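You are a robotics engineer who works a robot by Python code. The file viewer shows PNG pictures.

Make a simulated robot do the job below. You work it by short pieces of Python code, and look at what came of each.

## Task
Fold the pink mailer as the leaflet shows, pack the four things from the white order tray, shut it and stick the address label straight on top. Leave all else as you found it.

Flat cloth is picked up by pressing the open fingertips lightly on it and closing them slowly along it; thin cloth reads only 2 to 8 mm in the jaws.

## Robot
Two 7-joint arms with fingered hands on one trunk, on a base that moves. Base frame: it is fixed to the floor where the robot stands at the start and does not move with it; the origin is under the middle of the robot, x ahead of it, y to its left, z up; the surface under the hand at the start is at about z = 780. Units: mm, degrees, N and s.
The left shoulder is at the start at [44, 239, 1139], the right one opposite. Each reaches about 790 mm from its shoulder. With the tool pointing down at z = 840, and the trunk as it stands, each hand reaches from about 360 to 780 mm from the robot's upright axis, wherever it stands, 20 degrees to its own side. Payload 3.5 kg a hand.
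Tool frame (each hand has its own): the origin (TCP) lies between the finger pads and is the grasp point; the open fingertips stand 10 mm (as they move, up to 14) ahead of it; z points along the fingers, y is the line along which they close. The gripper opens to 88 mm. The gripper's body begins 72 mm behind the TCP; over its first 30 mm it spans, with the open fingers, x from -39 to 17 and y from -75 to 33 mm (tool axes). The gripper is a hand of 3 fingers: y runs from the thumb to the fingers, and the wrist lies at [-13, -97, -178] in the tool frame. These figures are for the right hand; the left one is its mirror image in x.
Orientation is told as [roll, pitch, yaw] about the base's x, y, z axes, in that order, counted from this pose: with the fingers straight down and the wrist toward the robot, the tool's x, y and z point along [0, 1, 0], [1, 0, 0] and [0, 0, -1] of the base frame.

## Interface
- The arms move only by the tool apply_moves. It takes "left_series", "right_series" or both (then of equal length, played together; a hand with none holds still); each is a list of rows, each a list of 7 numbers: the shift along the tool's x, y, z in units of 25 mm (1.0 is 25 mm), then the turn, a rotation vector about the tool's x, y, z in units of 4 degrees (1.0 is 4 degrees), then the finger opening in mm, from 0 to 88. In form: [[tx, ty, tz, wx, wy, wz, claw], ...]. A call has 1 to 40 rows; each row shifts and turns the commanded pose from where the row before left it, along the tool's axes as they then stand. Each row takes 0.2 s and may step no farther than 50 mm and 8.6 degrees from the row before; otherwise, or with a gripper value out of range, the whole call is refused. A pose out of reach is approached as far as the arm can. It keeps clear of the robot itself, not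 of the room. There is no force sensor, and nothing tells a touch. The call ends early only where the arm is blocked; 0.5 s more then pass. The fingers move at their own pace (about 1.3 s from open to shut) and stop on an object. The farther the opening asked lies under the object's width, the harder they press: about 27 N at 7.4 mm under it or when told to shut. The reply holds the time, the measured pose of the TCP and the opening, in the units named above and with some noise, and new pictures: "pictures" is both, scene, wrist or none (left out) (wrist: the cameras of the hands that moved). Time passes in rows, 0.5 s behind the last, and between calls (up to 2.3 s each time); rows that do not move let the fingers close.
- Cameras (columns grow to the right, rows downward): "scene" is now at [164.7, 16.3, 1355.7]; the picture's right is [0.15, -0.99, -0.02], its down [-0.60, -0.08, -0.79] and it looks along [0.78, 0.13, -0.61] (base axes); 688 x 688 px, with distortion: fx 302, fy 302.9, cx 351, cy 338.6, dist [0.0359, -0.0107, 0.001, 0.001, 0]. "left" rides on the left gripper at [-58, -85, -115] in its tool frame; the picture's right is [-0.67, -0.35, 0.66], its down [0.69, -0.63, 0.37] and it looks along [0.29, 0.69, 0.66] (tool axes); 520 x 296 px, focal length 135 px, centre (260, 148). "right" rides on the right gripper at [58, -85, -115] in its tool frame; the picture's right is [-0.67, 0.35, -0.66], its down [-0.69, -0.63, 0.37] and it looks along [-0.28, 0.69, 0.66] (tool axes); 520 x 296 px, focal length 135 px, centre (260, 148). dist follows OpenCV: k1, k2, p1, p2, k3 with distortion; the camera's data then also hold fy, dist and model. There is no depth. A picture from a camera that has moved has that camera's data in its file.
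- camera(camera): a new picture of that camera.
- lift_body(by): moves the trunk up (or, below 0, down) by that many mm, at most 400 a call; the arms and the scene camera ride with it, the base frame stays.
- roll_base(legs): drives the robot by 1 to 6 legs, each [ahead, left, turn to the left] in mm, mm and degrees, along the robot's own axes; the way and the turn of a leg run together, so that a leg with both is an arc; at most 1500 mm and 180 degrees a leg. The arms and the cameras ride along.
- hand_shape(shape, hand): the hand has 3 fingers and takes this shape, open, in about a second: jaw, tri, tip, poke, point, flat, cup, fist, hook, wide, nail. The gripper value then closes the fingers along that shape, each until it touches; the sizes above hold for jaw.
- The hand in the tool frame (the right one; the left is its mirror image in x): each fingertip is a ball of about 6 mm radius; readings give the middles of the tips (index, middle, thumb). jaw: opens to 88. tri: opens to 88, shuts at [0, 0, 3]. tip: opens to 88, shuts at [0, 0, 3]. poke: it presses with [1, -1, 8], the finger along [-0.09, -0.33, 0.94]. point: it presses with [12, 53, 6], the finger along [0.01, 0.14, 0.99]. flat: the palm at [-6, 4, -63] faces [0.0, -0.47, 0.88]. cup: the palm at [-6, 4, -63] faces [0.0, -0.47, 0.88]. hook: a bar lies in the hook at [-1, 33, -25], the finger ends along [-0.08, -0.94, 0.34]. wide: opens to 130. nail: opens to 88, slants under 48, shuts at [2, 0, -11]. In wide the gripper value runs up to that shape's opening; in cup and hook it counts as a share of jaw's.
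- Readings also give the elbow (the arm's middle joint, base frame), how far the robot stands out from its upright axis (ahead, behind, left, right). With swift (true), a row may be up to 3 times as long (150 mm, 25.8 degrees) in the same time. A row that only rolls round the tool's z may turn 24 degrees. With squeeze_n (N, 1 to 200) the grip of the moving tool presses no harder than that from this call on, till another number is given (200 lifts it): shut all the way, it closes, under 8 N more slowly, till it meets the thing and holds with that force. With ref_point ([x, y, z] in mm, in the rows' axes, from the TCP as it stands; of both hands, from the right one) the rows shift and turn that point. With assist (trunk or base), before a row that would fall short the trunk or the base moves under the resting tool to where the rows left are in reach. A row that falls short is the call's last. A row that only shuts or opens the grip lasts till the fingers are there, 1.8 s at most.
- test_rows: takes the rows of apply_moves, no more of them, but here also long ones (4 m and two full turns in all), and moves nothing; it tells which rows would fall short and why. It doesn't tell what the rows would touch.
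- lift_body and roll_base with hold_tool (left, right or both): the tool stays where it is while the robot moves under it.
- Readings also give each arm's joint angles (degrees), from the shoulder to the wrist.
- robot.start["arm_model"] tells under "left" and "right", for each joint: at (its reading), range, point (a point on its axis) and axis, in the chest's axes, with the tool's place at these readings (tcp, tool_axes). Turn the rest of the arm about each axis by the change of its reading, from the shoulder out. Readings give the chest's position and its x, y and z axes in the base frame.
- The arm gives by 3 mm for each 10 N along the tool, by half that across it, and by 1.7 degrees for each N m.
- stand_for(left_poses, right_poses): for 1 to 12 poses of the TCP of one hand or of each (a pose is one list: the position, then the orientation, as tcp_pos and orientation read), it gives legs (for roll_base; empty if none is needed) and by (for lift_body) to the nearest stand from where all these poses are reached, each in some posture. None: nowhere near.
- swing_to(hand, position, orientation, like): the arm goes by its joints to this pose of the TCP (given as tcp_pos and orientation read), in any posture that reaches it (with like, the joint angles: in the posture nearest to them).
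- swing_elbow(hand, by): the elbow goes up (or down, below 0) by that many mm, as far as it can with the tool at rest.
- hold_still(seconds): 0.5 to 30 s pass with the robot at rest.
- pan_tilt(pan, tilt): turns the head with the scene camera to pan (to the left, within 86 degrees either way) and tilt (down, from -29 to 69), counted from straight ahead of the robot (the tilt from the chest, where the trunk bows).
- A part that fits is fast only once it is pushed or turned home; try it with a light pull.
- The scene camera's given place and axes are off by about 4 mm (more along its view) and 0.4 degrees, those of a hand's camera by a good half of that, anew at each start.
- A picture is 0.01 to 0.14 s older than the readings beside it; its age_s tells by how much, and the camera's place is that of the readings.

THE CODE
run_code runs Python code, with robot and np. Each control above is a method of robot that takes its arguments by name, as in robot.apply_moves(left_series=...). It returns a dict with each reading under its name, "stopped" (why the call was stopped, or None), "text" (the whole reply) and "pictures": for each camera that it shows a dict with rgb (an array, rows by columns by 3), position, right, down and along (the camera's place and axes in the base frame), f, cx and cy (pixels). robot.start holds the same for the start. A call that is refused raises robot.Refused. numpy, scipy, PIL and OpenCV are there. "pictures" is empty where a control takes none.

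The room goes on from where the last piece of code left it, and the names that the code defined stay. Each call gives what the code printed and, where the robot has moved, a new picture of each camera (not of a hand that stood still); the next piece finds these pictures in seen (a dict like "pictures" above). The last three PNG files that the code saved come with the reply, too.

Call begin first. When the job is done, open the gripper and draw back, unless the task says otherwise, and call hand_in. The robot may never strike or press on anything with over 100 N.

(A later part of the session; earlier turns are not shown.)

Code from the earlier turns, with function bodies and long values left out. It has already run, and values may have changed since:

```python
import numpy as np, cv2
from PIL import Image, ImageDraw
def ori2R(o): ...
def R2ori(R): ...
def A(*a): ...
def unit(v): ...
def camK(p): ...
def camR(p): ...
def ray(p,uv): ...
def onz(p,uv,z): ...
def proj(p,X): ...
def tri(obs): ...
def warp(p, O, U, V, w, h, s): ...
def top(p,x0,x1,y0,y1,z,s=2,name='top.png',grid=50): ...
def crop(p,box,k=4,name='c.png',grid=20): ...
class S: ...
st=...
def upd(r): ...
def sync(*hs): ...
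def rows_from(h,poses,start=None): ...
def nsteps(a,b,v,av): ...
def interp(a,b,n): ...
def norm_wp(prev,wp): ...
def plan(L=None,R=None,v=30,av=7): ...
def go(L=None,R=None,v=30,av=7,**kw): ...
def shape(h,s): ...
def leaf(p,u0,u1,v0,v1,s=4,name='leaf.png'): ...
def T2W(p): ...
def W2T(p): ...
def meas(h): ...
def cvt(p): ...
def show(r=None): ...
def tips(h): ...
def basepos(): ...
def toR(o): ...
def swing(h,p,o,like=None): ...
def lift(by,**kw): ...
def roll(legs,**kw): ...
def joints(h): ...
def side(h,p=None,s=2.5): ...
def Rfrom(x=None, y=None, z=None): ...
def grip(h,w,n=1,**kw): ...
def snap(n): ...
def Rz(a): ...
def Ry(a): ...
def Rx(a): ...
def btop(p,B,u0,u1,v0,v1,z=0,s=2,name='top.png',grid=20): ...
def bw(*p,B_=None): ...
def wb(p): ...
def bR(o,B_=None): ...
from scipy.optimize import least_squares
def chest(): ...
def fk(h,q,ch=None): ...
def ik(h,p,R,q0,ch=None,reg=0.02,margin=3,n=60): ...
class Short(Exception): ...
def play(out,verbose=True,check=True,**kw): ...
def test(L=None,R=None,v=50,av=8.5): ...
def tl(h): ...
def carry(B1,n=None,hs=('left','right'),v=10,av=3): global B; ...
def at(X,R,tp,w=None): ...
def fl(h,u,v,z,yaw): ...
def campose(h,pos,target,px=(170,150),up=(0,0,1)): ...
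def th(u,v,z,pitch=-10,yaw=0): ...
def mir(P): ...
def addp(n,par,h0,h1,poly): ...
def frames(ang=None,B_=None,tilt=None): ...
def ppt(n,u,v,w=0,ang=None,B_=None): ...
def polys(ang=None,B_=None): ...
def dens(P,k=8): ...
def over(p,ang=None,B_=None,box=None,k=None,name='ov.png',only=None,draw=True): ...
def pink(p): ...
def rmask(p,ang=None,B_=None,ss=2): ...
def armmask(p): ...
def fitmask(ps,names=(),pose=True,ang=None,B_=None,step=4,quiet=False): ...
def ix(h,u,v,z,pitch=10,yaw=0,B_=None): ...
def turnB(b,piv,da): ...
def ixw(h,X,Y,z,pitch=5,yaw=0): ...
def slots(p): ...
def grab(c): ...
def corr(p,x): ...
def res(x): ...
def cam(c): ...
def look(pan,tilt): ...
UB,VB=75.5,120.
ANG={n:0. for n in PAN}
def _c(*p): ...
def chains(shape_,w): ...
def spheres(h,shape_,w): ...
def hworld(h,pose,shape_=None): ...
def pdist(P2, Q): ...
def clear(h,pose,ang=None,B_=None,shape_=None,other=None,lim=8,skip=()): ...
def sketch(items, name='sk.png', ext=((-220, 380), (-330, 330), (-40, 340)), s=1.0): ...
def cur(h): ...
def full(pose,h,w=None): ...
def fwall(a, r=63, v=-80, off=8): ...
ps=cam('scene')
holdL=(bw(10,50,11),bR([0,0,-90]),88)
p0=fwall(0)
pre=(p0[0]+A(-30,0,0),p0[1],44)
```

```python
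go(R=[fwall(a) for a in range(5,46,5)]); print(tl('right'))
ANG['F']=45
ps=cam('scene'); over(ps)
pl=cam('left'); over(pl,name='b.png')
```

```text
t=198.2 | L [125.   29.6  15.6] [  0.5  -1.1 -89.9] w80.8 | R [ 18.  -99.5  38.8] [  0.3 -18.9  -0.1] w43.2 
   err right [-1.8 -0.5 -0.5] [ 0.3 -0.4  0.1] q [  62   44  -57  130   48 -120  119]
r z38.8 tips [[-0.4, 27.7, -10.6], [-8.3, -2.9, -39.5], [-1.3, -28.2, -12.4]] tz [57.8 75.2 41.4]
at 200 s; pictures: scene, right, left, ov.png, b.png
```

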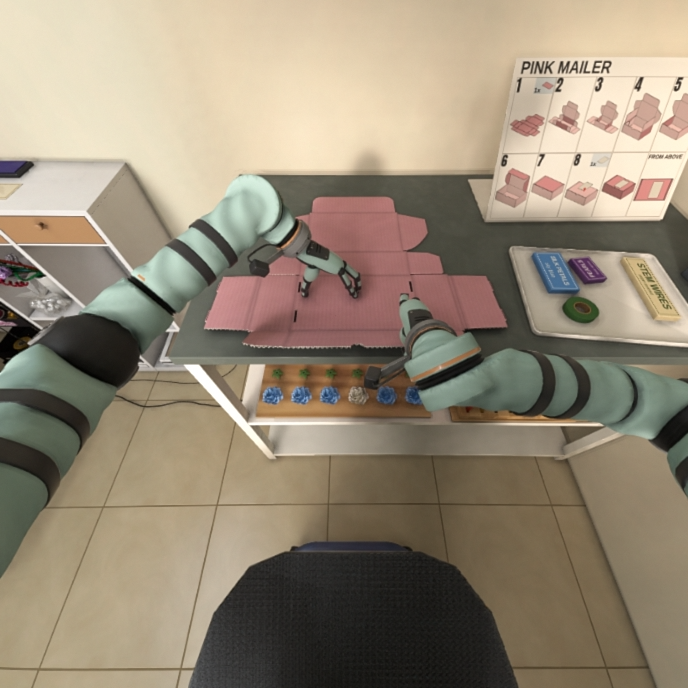

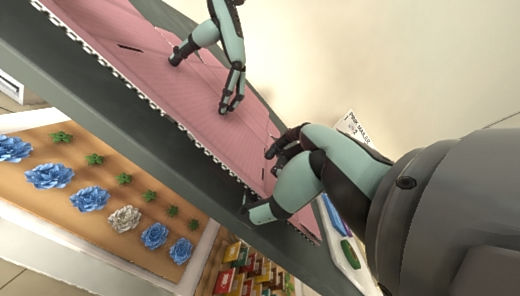

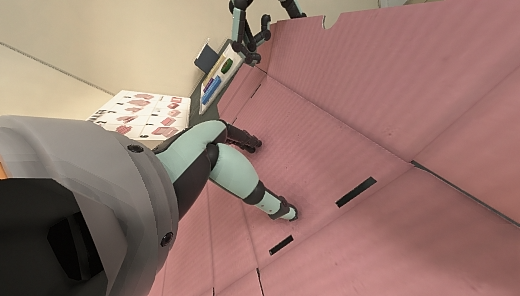

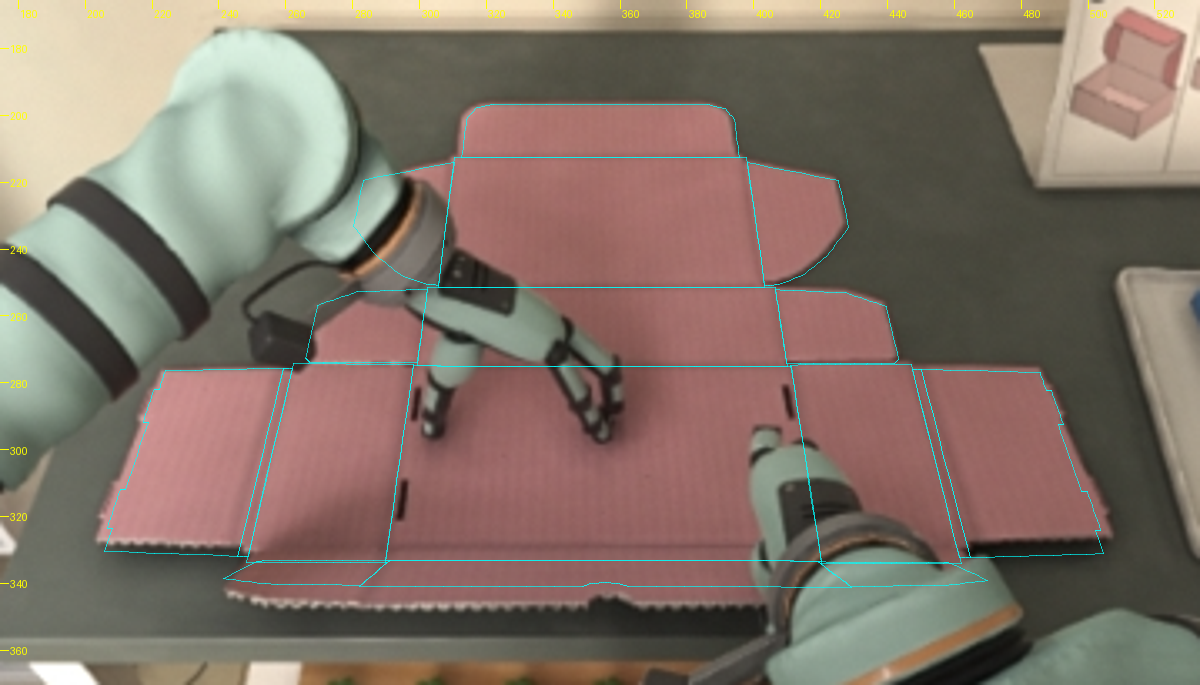

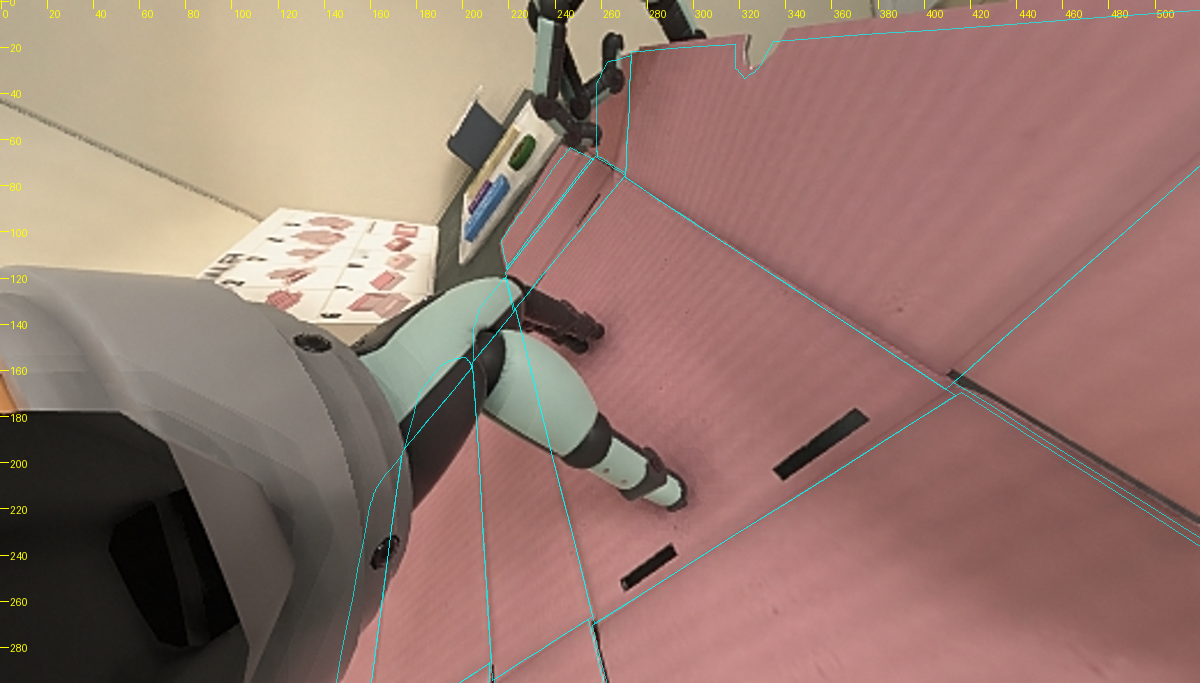

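```python
go(R=[fwall(a) for a in range(50,91,5)]); print(tl('right'),tl('left'))
ANG['F']=90
ps=cam('scene'); over(ps)
pl=cam('left'); over(pl,name='b.png')
```

```text
t=202.4 | L [126.1  30.8  14.8] [  0.3  -0.9 -89.7] w82.2 | R [  59.  -100.3   56.7] [ 0.3 -5.4  0.2] w43.2 
   err right [-1.8 -1.2  0.2] [ 0.3 -0.4  0.3] q [  69   43  -49  117   69 -116  109]
r z56.7 tips [[-0.4, 27.7, -10.6], [-8.3, -2.9, -39.5], [1.1, -29.5, -10.9]] tz [69.9 95.7 64.8] l z14.8 tips [[-5.3, 46.3, 2.7], [8.9, 49.9, 2.4], [0.1, -49.9, 1.3]] tz [12.8 13.2 12.7]
at 202 s; pictures: scene, right, ov.png, b.png
```

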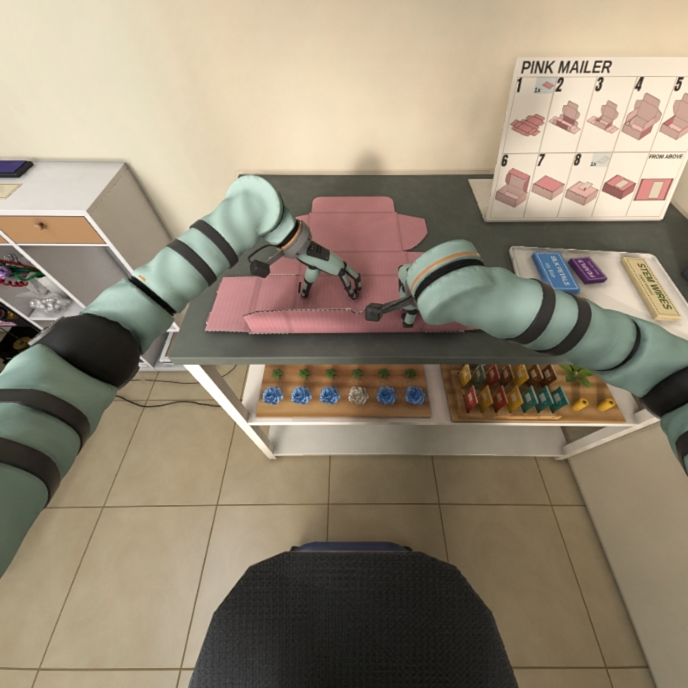

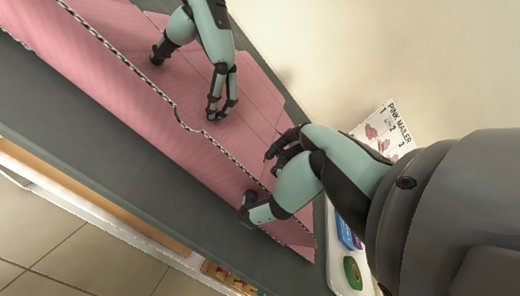

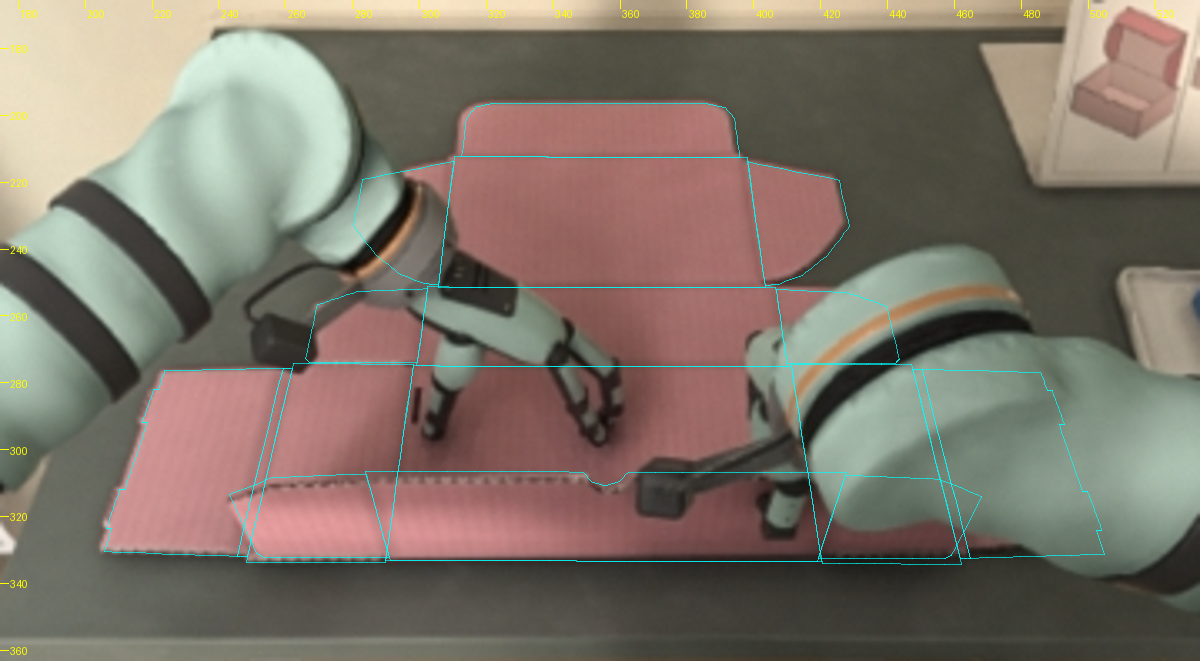

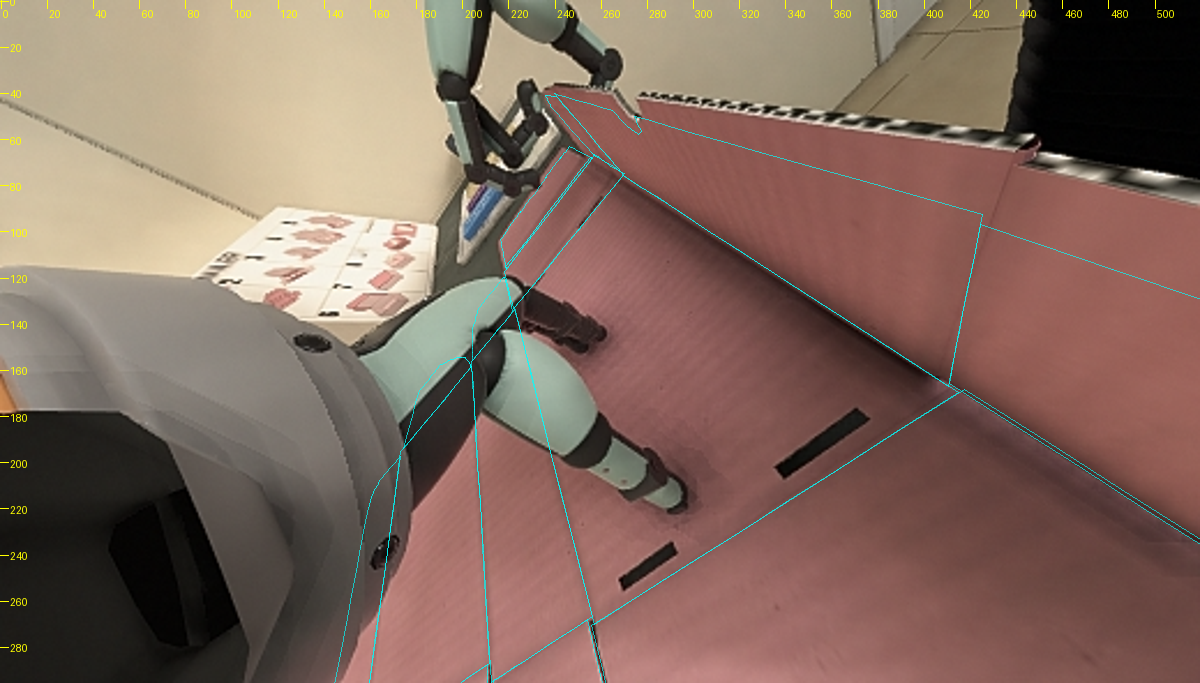

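```python
go(R=[fwall(a,r=60) for a in range(95,119,4)]+[fwall(118,r=60)]*3); print(tl('right'),tl('left'))
pl=cam('left'); ps=cam('scene')
def edge_ang(p,uv,n='F',r=75):
    pass
i1=over(pl,{'F':115},k=2,name=None)
go(R=[fwall(a,r=60) for a in range(110,59,-10)]); print(tl('right'),tl('left'))
pl=cam('left'); i2=over(pl,{'F':80},k=2,name=None)
Image.fromarray(np.vstack([i1,i2])).save('b.png')
ps=cam('scene'); over(ps,{'F':80})
```

```text
t=204.8 | L [126.4  30.3  12.7] [  0.2  -0.6 -90. ] w82.0 | R [ 89.6 -98.4  50.3] [-0.1 -1.8  0.3] w43.4 
   err right [0.3 0.7 1.8] [-0.1 -0.3  0.3] q [  71   41  -49  107   70 -111  102]
r z50.3 tips [[-0.4, 27.7, -10.6], [-8.3, -2.9, -39.5], [-0.3, -28.7, -10.5]] tz [61.8 89.7 59.9] l z12.7 tips [[-5.3, 46.3, 2.7], [8.9, 49.9, 2.4], [0.1, -49.9, 1.3]] tz [10.5 10.9 10.9]
t=207.4 | L [127.   30.4  12.5] [  0.1  -0.6 -89.9] w82.0 | R [ 31.9 -99.4  46.7] [  0.1 -14.1   0.1] w43.5 
   err right [-0.9 -0.3  0.6] [ 0.1 -0.1  0.2] q [  64   44  -54  126   57 -118  116]
r z46.7 tips [[-0.4, 27.7, -10.6], [-8.3, -2.9, -39.5], [-0.3, -28.7, -10.5]] tz [63.7 84.3 49.9] l z12.5 tips [[-5.3, 46.3, 2.7], [8.9, 49.9, 2.4], [0.1, -49.9, 1.3]] tz [10.3 10.6 10.7]
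at 207 s; pictures: scene, right, b.png, ov.png
```

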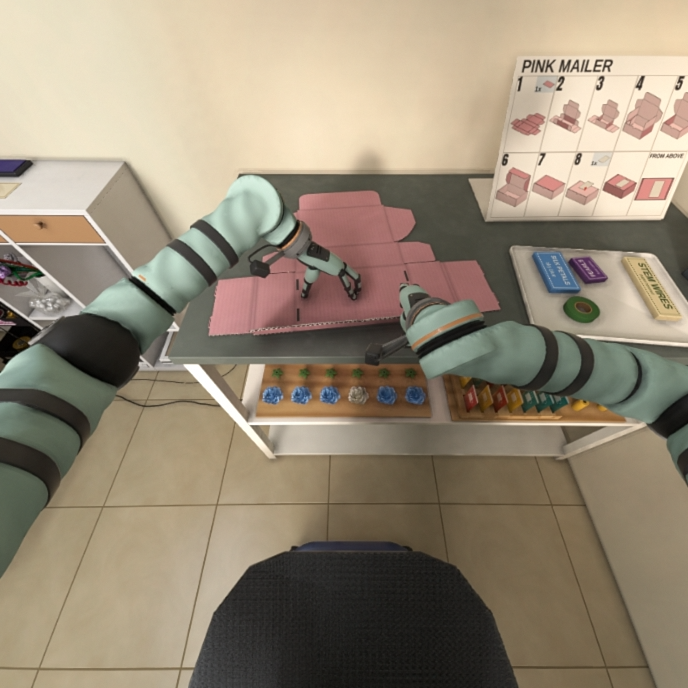

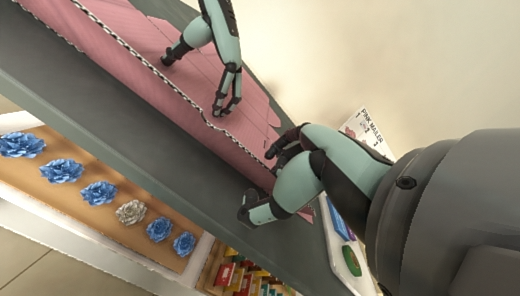

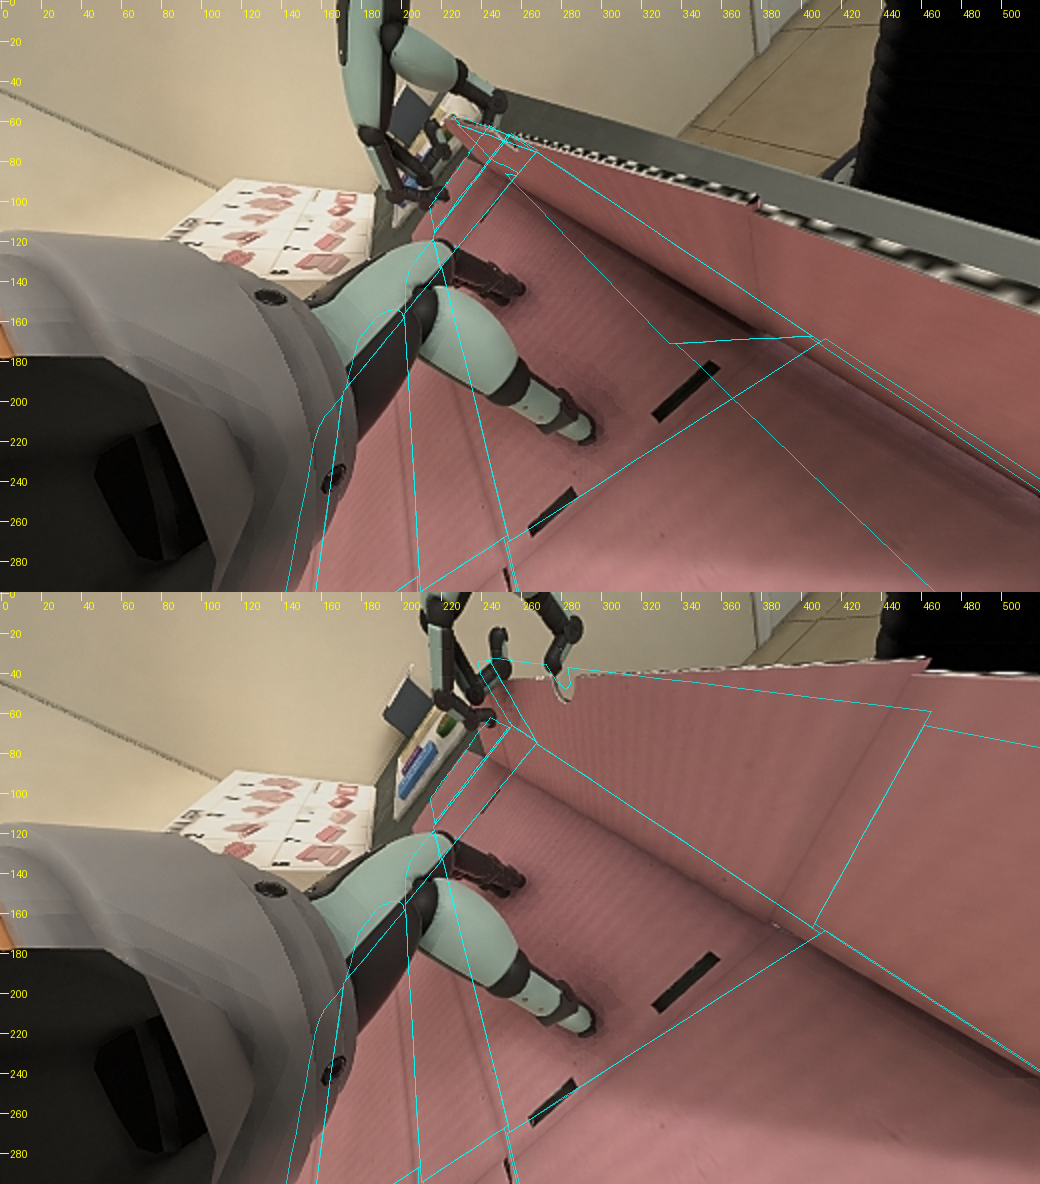

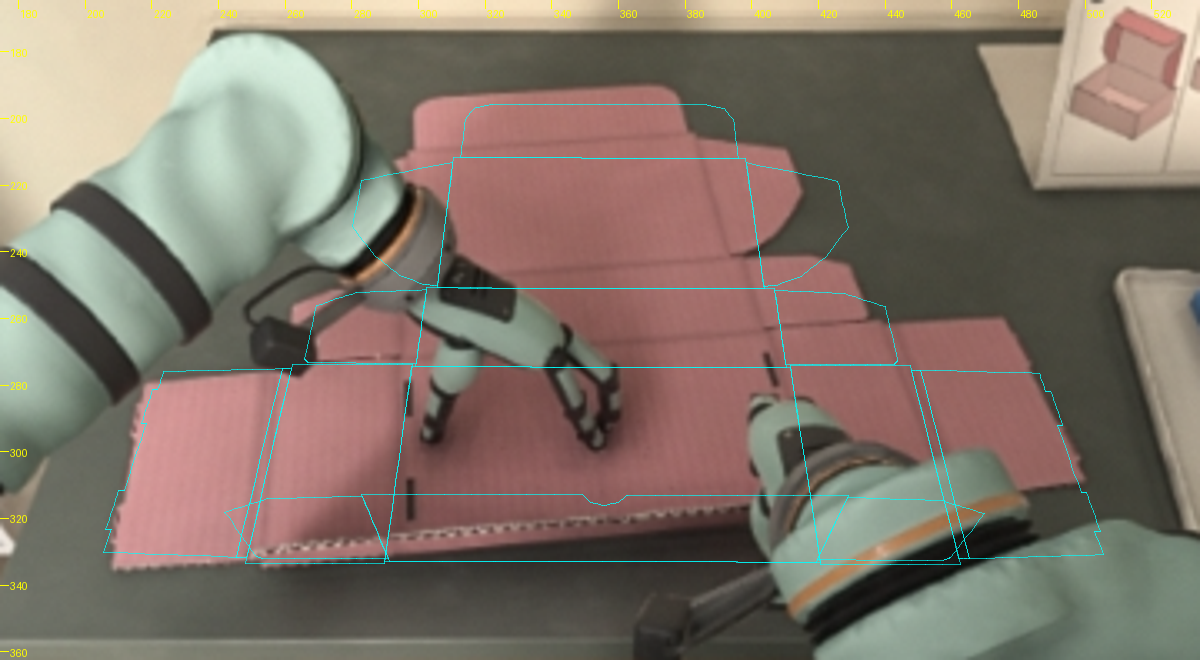

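```python
pr=cam('right')
ANG['F']=60
a,B=fitmask([ps],B_=[135,-15,7],step=4)
a,B=fitmask([ps,pr,pl],names=['F'],step=3); ANG.update(a)
over(ps); Image.fromarray(np.vstack([over(pl,k=2,name=None),over(pr,k=2,name=None)])).save('b.png')
```

```text
fit B [136.4 -18.3   6.6] {} cost 6927
fit B [136.2 -17.4   6.6] {'F': np.float64(62.0)} cost 10266
at 207 s; pictures: ov.png, b.png
```

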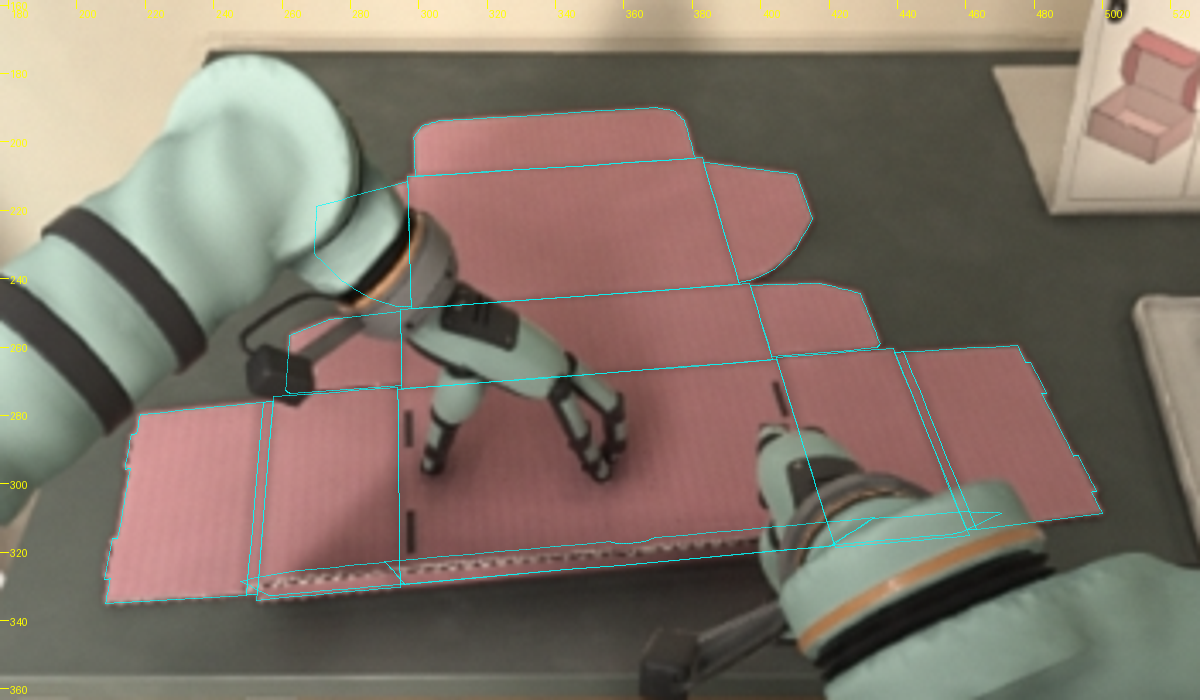

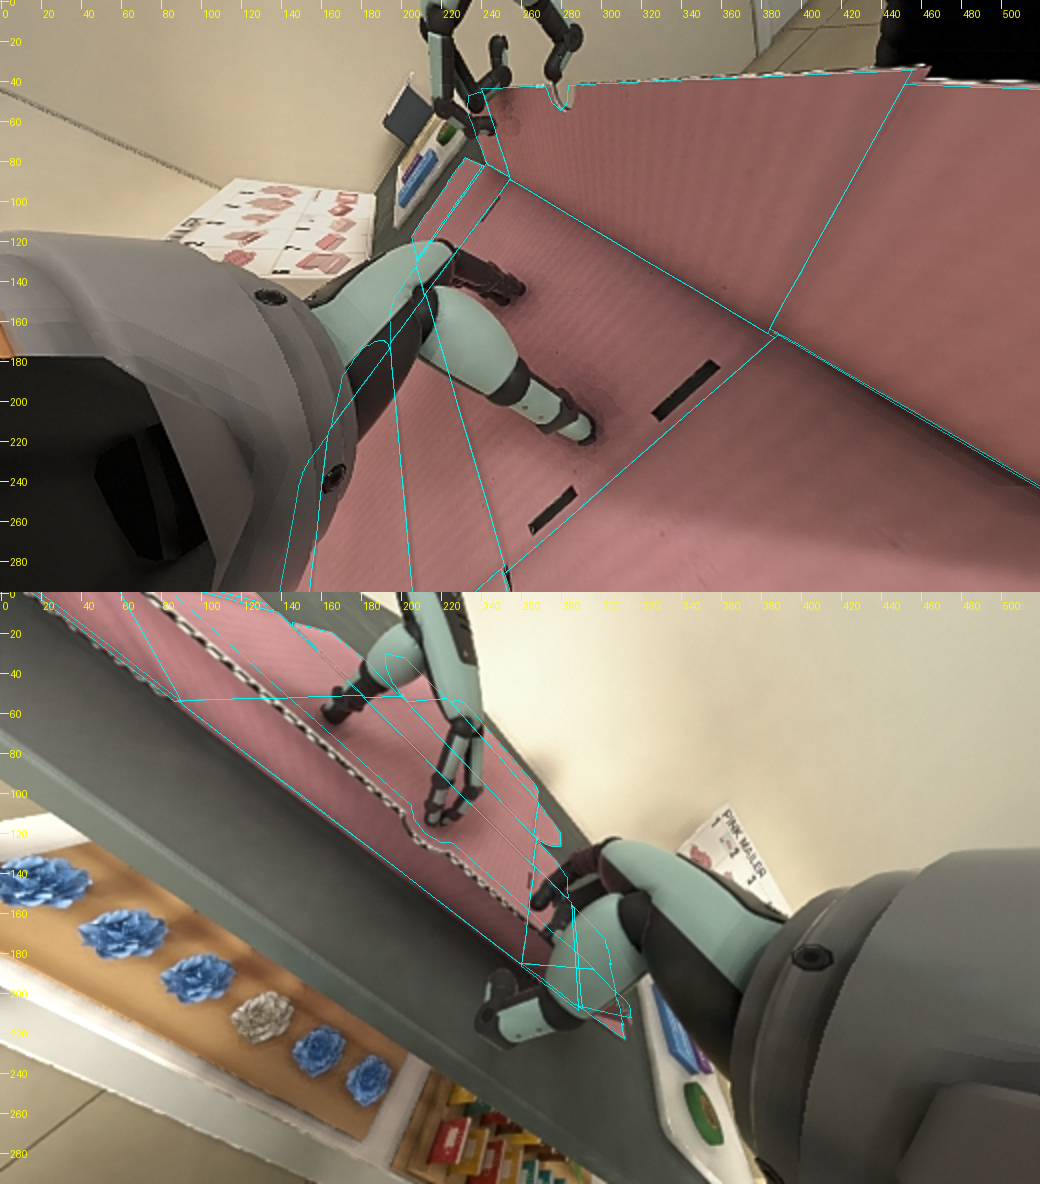

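```python
ANG['F']=60.
go(R=[st.cmd['right'][0]+A(0,0,60),(A(-40,-90,130),[0,-30,5])],verbose=False)
shape('right','point'); upd(robot.hold_still(seconds=0.5)); print(st.r['right_fingertips'])
hold=(bw(-2,30,20),bR([0,0,-90]),88)
go(L=[st.cmd['left'][0]+A(0,0,15),hold],v=15,verbose=False)
go(L=[bw(-2,30,5)],v=4); print(tl('left'))
PT={'right':A(st.r['right_fingertips'][0])}; PT['left']=PT['right']*A(-1,1,1)
def fpush(a,r=60,v=30,off=8,pitch=-35):
    return at(ppt('F',-UB-r,v,-off,{'F':a}),bR([0,pitch,0]),PT['right'])
for a in (45,60,80,100,122): print(a,clear('right',fpush(a),{'F':max(a,60)},other=(cur('left'),'jaw')),clear('left',cur('left'),{'F':a}))
```

```text
Traceback (most recent call last):
  File "code47", line 3, in <module>
    go(R=[st.cmd['right'][0]+A(0,0,60),(A(-40,-90,130),[0,-30,5])],verbose=False)
    ~~^^^^^^^^^^^^^^^^^^^^^^^^^^^^^^^^^^^^^^^^^^^^^^^^^^^^^^^^^^^^^^^^^^^^^^^^^^^
Short: TEST: right hand would fall short: row 5 (row 5: joint 4 at its end (1 is at the shoulder); short by 16.0 mm and 3.0 degrees; the last pose is in reach with the trunk moved by 50.0 mm; with assist the robot looks for a place from which the rows are in reach)
right fingertips at the last pose, as now bent (base frame): [[374.0, 413.0, 933.0], [336.0, 395.0, 943.0], [326.0, 400.0, 905.0]]
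at 207 s; pictures: scene
```

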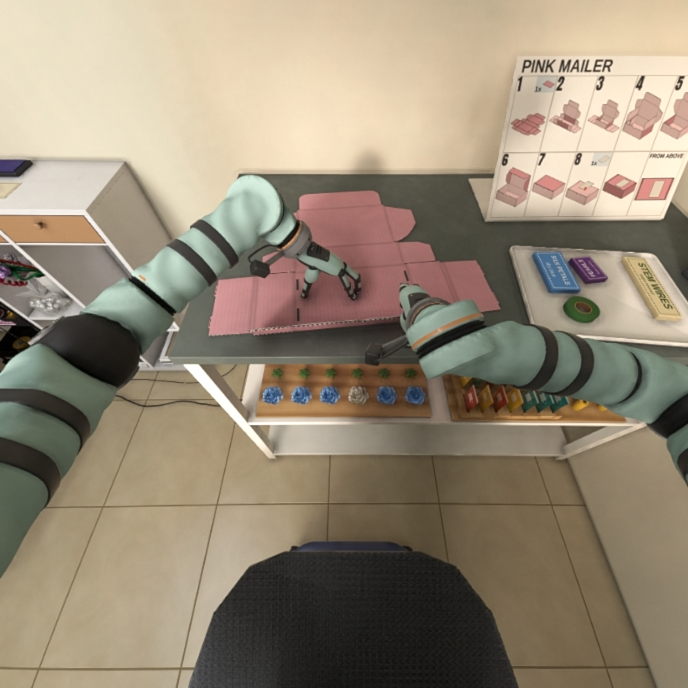

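```python
go(R=[st.cmd['right'][0]+A(0,0,60),(A(0,-110,130),[0,-25,30])],verbose=False)
shape('right','point'); upd(robot.hold_still(seconds=0.5)); print(st.r['right_fingertips'])
hold=(bw(-2,30,20),bR([0,0,-90]),88)
go(L=[st.cmd['left'][0]+A(0,0,15),hold],v=15,verbose=False)
go(L=[bw(-2,30,5)],v=4); print(tl('left'))
PT={'right':A(st.r['right_fingertips'][0])}; PT['left']=PT['right']*A(-1,1,1)
def fpush(a,r=60,v=30,off=8,pitch=-35,yaw=25):
    return at(ppt('F',-UB-r,v,-off,{'F':a}),bR([0,pitch,yaw]),PT['right'])
for a in (45,60,80,100,122): print(a,clear('right',fpush(a),{'F':max(a,60)},other=(cur('left'),'jaw')),clear('left',cur('left'),{'F':a}))
p0=fpush(50); test(R=[(p0[0]+A(-30,0,70),p0[1]),(p0[0]+A(-30,0,0),p0[1]),p0]+[fpush(a) for a in (80,100,122)])
```

```text
[[12.1, 53.2, 0.3], [-7.9, -6.2, -47.9], [14.4, 26.2, -21.3]]
t=213.7 | L [129.8  10.7  11.7] [  0.2  -0.8 -83.1] w81.6 | R [  -1.6 -109.6  130.7] [ -0.2 -25.5  30.1] w0.0 
   err left [-0.9 -1.4  6.7] [-0.8 -0.3  0.3] q [ 77  28 -42  62 109 -84 -22]
l z11.7 tips [[-5.3, 46.3, 2.7], [8.1, 50.0, 3.1], [0.1, -49.9, 1.3]] tz [9.6 9.3 9.7]
45 {} {'base': ('m3', -6), 'table': ('m3', -4)}
60 {'F': ('i3', -3)} {'base': ('m3', -6), 'table': ('m3', -4)}
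80 {'F': ('i3', -2)} {'base': ('m3', -6), 'table': ('m3', -4)}
100 {'F': ('i3', -1)} {'base': ('m3', -6), 'table': ('m3', -4)}
122 {'F': ('i3', 0)} {'base': ('m3', -6), 'table': ('m3', -4)}
['every row is in reach']
at 214 s; pictures: scene, right, left
```

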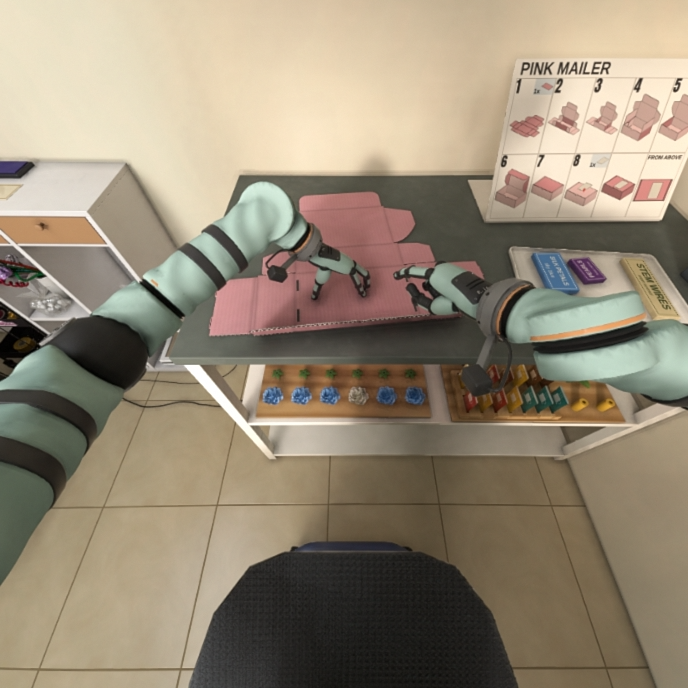

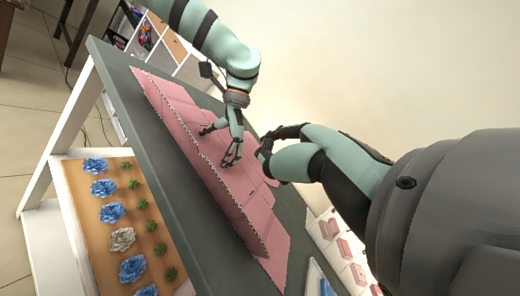

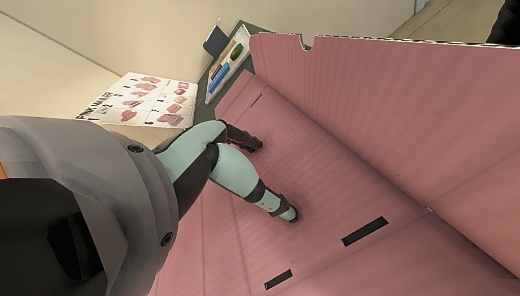

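```python
def fitpts(obs,names=(),pose=False,B_=None,ang=None,six=False):
    ang={**ANG,**(ang or {})}; b=A(B if B_ is None else B_)
    if six and len(b)==3: b=np.r_[b,0,0,0]
    k=len(b) if pose else 0
    def un(x):
        bb=b.copy(); bb[:k]+=x[:k]; return {**ang,**{n:ang[n]+x[k+j] for j,n in enumerate(names)}},bb
    def res(x):
        a,bb=un(x); F=frames(a,bb); out=[]
        for p,uv,n,*P_ in obs:
            R,t=F[n]; Q=[t+R@A(q[0],q[1],q[2] if len(q)>2 else 0) for q in P_]
            if len(Q)==1: out+=list(proj(p,Q[0])-A(uv))
            else:
                nrm=unit(np.cross(Q[0]-p['position'],Q[1]-p['position'])); out.append(float(ray(p,[uv])[0]@nrm)*p['f'])
        return np.r_[out,x*0.01]
    s=least_squares(res,np.zeros(k+len(names))); a,bb=un(s.x)
    print('fit B',bb,{n:round(float(a[n]),1) for n in names},'res',s.fun[:-len(s.x)])
    return a,bb
go(R=[(p0[0]+A(-30,0,70),p0[1]),(p0[0]+A(-30,0,0),p0[1]),p0],v=20,verbose=False)
go(R=[fpush(a) for a in range(55,123,4)]+[fpush(123)]*3); print(tl('right'),wb(tips('right')[0]))
pl1=cam('left'); ps1=cam('scene')
go(R=[fpush(a) for a in range(115,69,-9)])
pl=cam('left'); ps=cam('scene')
a,B=fitmask([ps],step=2,ang={'F':90})
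Image.fromarray(np.vstack([over(pl1,{'F':120},k=2,name=None),over(pl,{'F':90},k=2,name=None)])).save('b.png'); over(ps,{'F':90})
```

```text
t=222.4 | L [129.9  11.   11.6] [  0.3  -1.1 -83.1] w80.9 | R [ 50.9 -25.8  29.2] [ -0.2 -35.5  32. ] w0.0 
   err right [-1.7  0.7  2.8] [ 0.1 -0.5  0.4] q [ 54  44 -55 120  12 -59  79]
r z29.2 tips [[12.4, 53.2, -0.9], [-7.9, -6.2, -47.9], [14.4, 26.2, -21.3]] tz [60.8 64.6 61.7] [-52.4  31.1  60.8]
t=226.1 | L [130.3  10.8  12.2] [  0.3  -1.2 -83. ] w81.3 | R [ -1.9 -32.7  25.8] [ -0.  -35.2  31.7] w0.0 
   err right [-0.8 -0.   0.4] [ 0.1 -0.2  0.2] q [ 47  45 -55 130  10 -67  81]
fit B [137.8 -18.7   6.2] {} cost 6585
at 227 s; pictures: scene, right, b.png, ov.png
```

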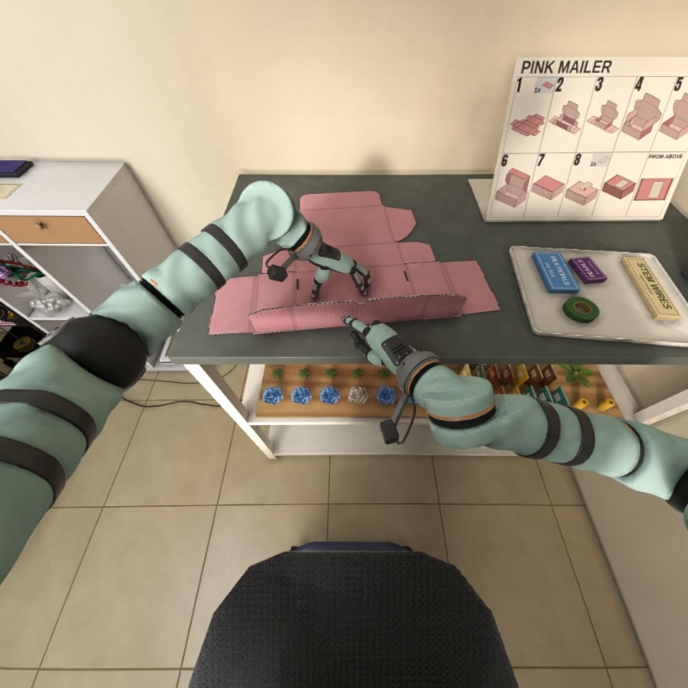

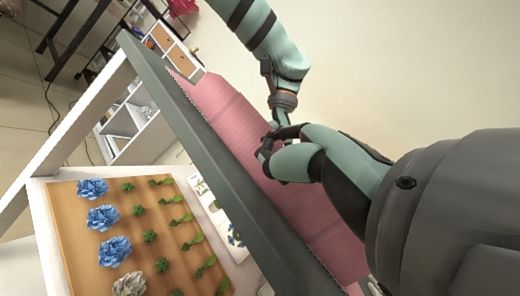

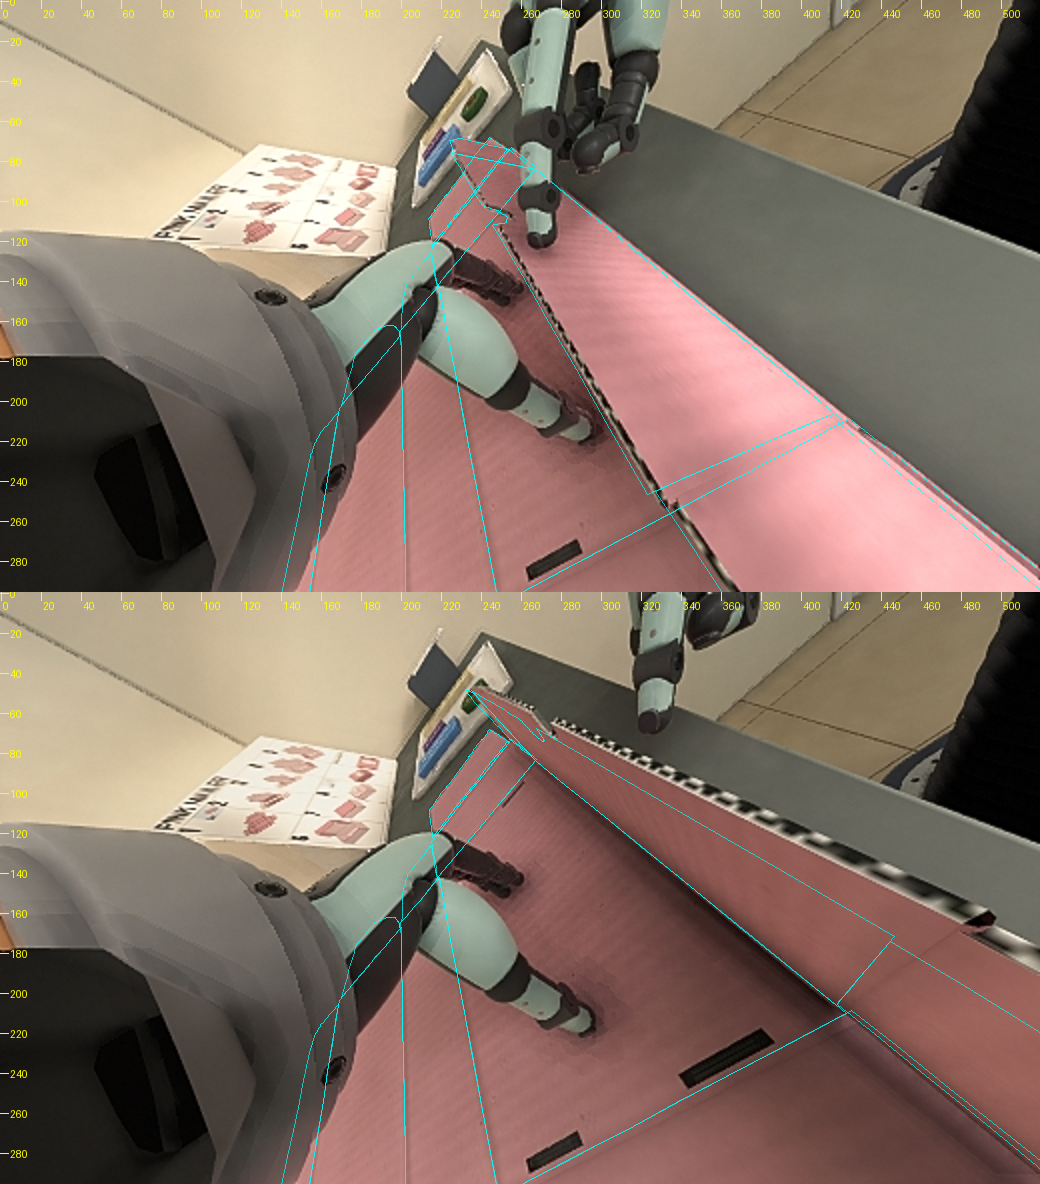

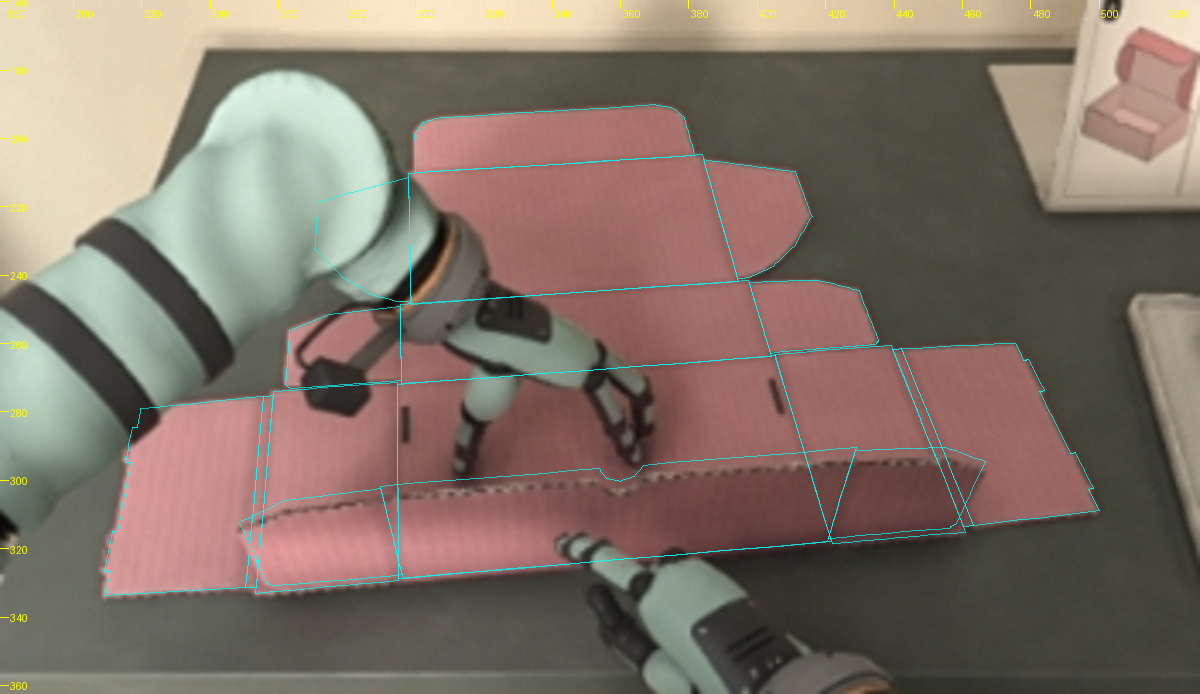

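```python
TOPF=((-150.5,-100,-1),(-150.5,100,-1))
fitpts([(pl1,(291,187),'F',*TOPF),(pl1,(330,245),'F',*TOPF)],['F'],ang={'F':120})
a,_=fitpts([(pl,(340,90),'F',*TOPF),(pl,(440,137),'F',*TOPF)],['F'],ang={'F':85})
a,_=fitpts([(ps,(320,303),'F',*TOPF),(ps,(400,297),'F',*TOPF)],['F'],ang={'F':85})
upd(robot.hold_still(seconds=10)); pl2=cam('left')
Image.fromarray(np.vstack([over(pl,{'F':85},k=2,name=None),over(pl2,{'F':85},k=2,name=None)])).save('b.png')
```

```text
fit B [137.8 -18.7   6.2] {'F': 118.8} res [ 1.6 -1.5]
fit B [137.8 -18.7   6.2] {'F': 86.1} res [-0.6  0.5]
fit B [137.8 -18.7   6.2] {'F': 84.4} res [ 0.2 -0.3]
at 240 s; pictures: scene, b.png
```

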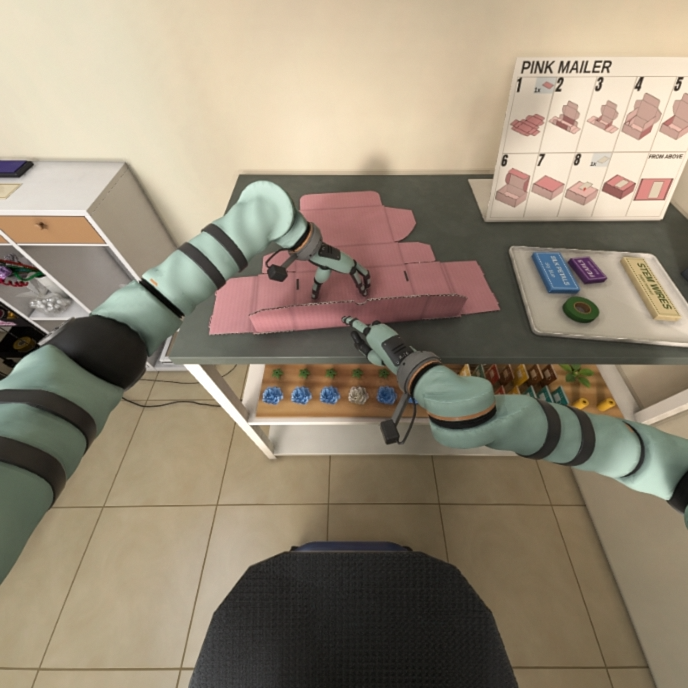

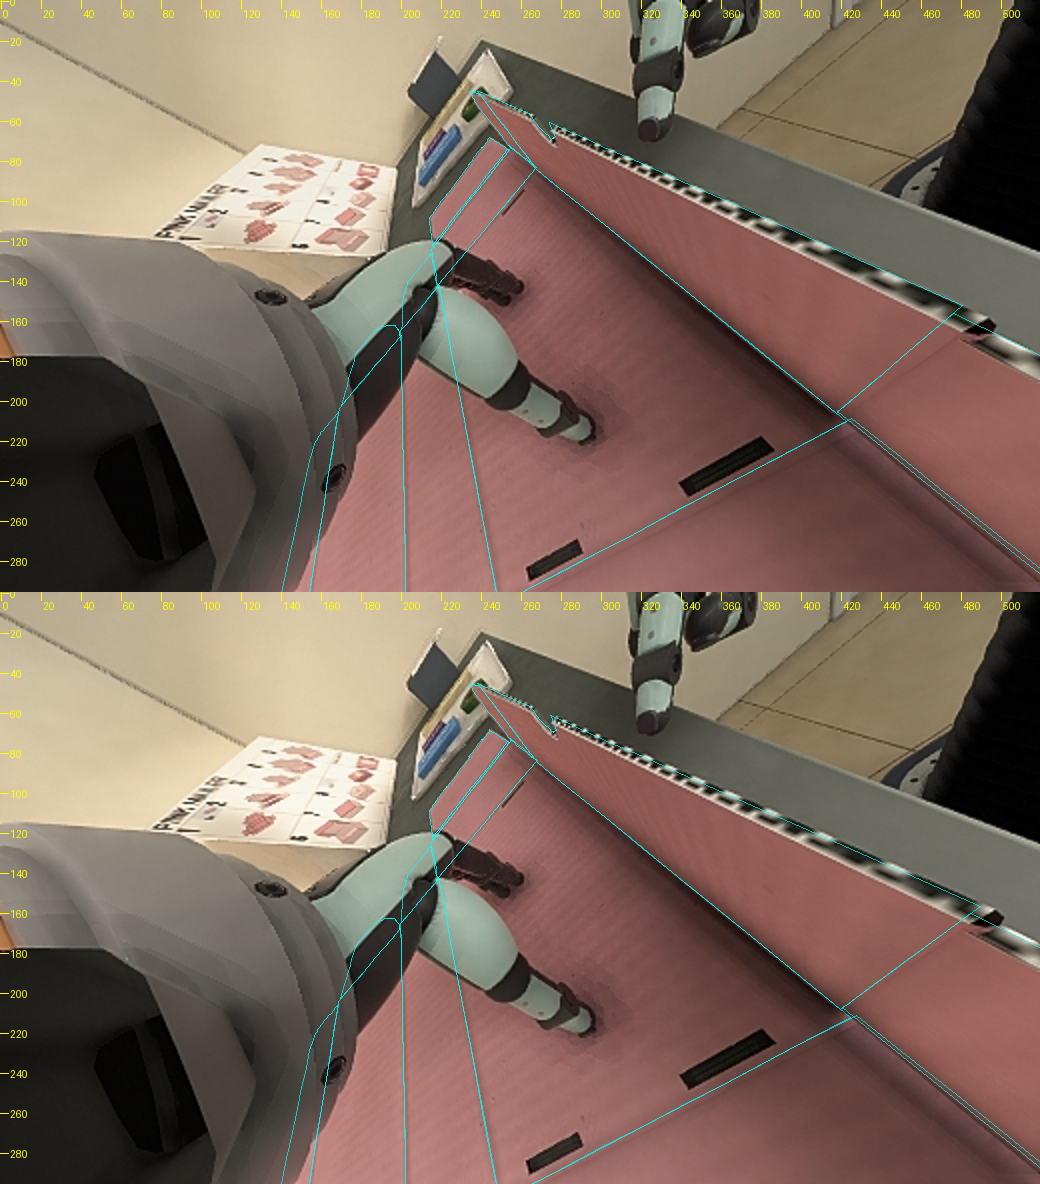

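```python
go(R=[fpush(a) for a in range(80,127,6)]+[fpush(126)]*3,verbose=False); pl1=cam('left')
go(R=[fpush(a) for a in range(115,69,-9)],verbose=False)
pl=cam('left'); ps=cam('scene')
a,B=fitmask([ps],step=2,ang={'F':89})
Image.fromarray(np.vstack([over(pl1,{'F':122},k=2,name=None),over(pl,{'F':89},k=2,name=None)])).save('b.png'); over(ps,{'F':89})
```

```text
fit B [137.  -18.5   6.1] {} cost 6549
at 249 s; pictures: scene, right, b.png, ov.png
```

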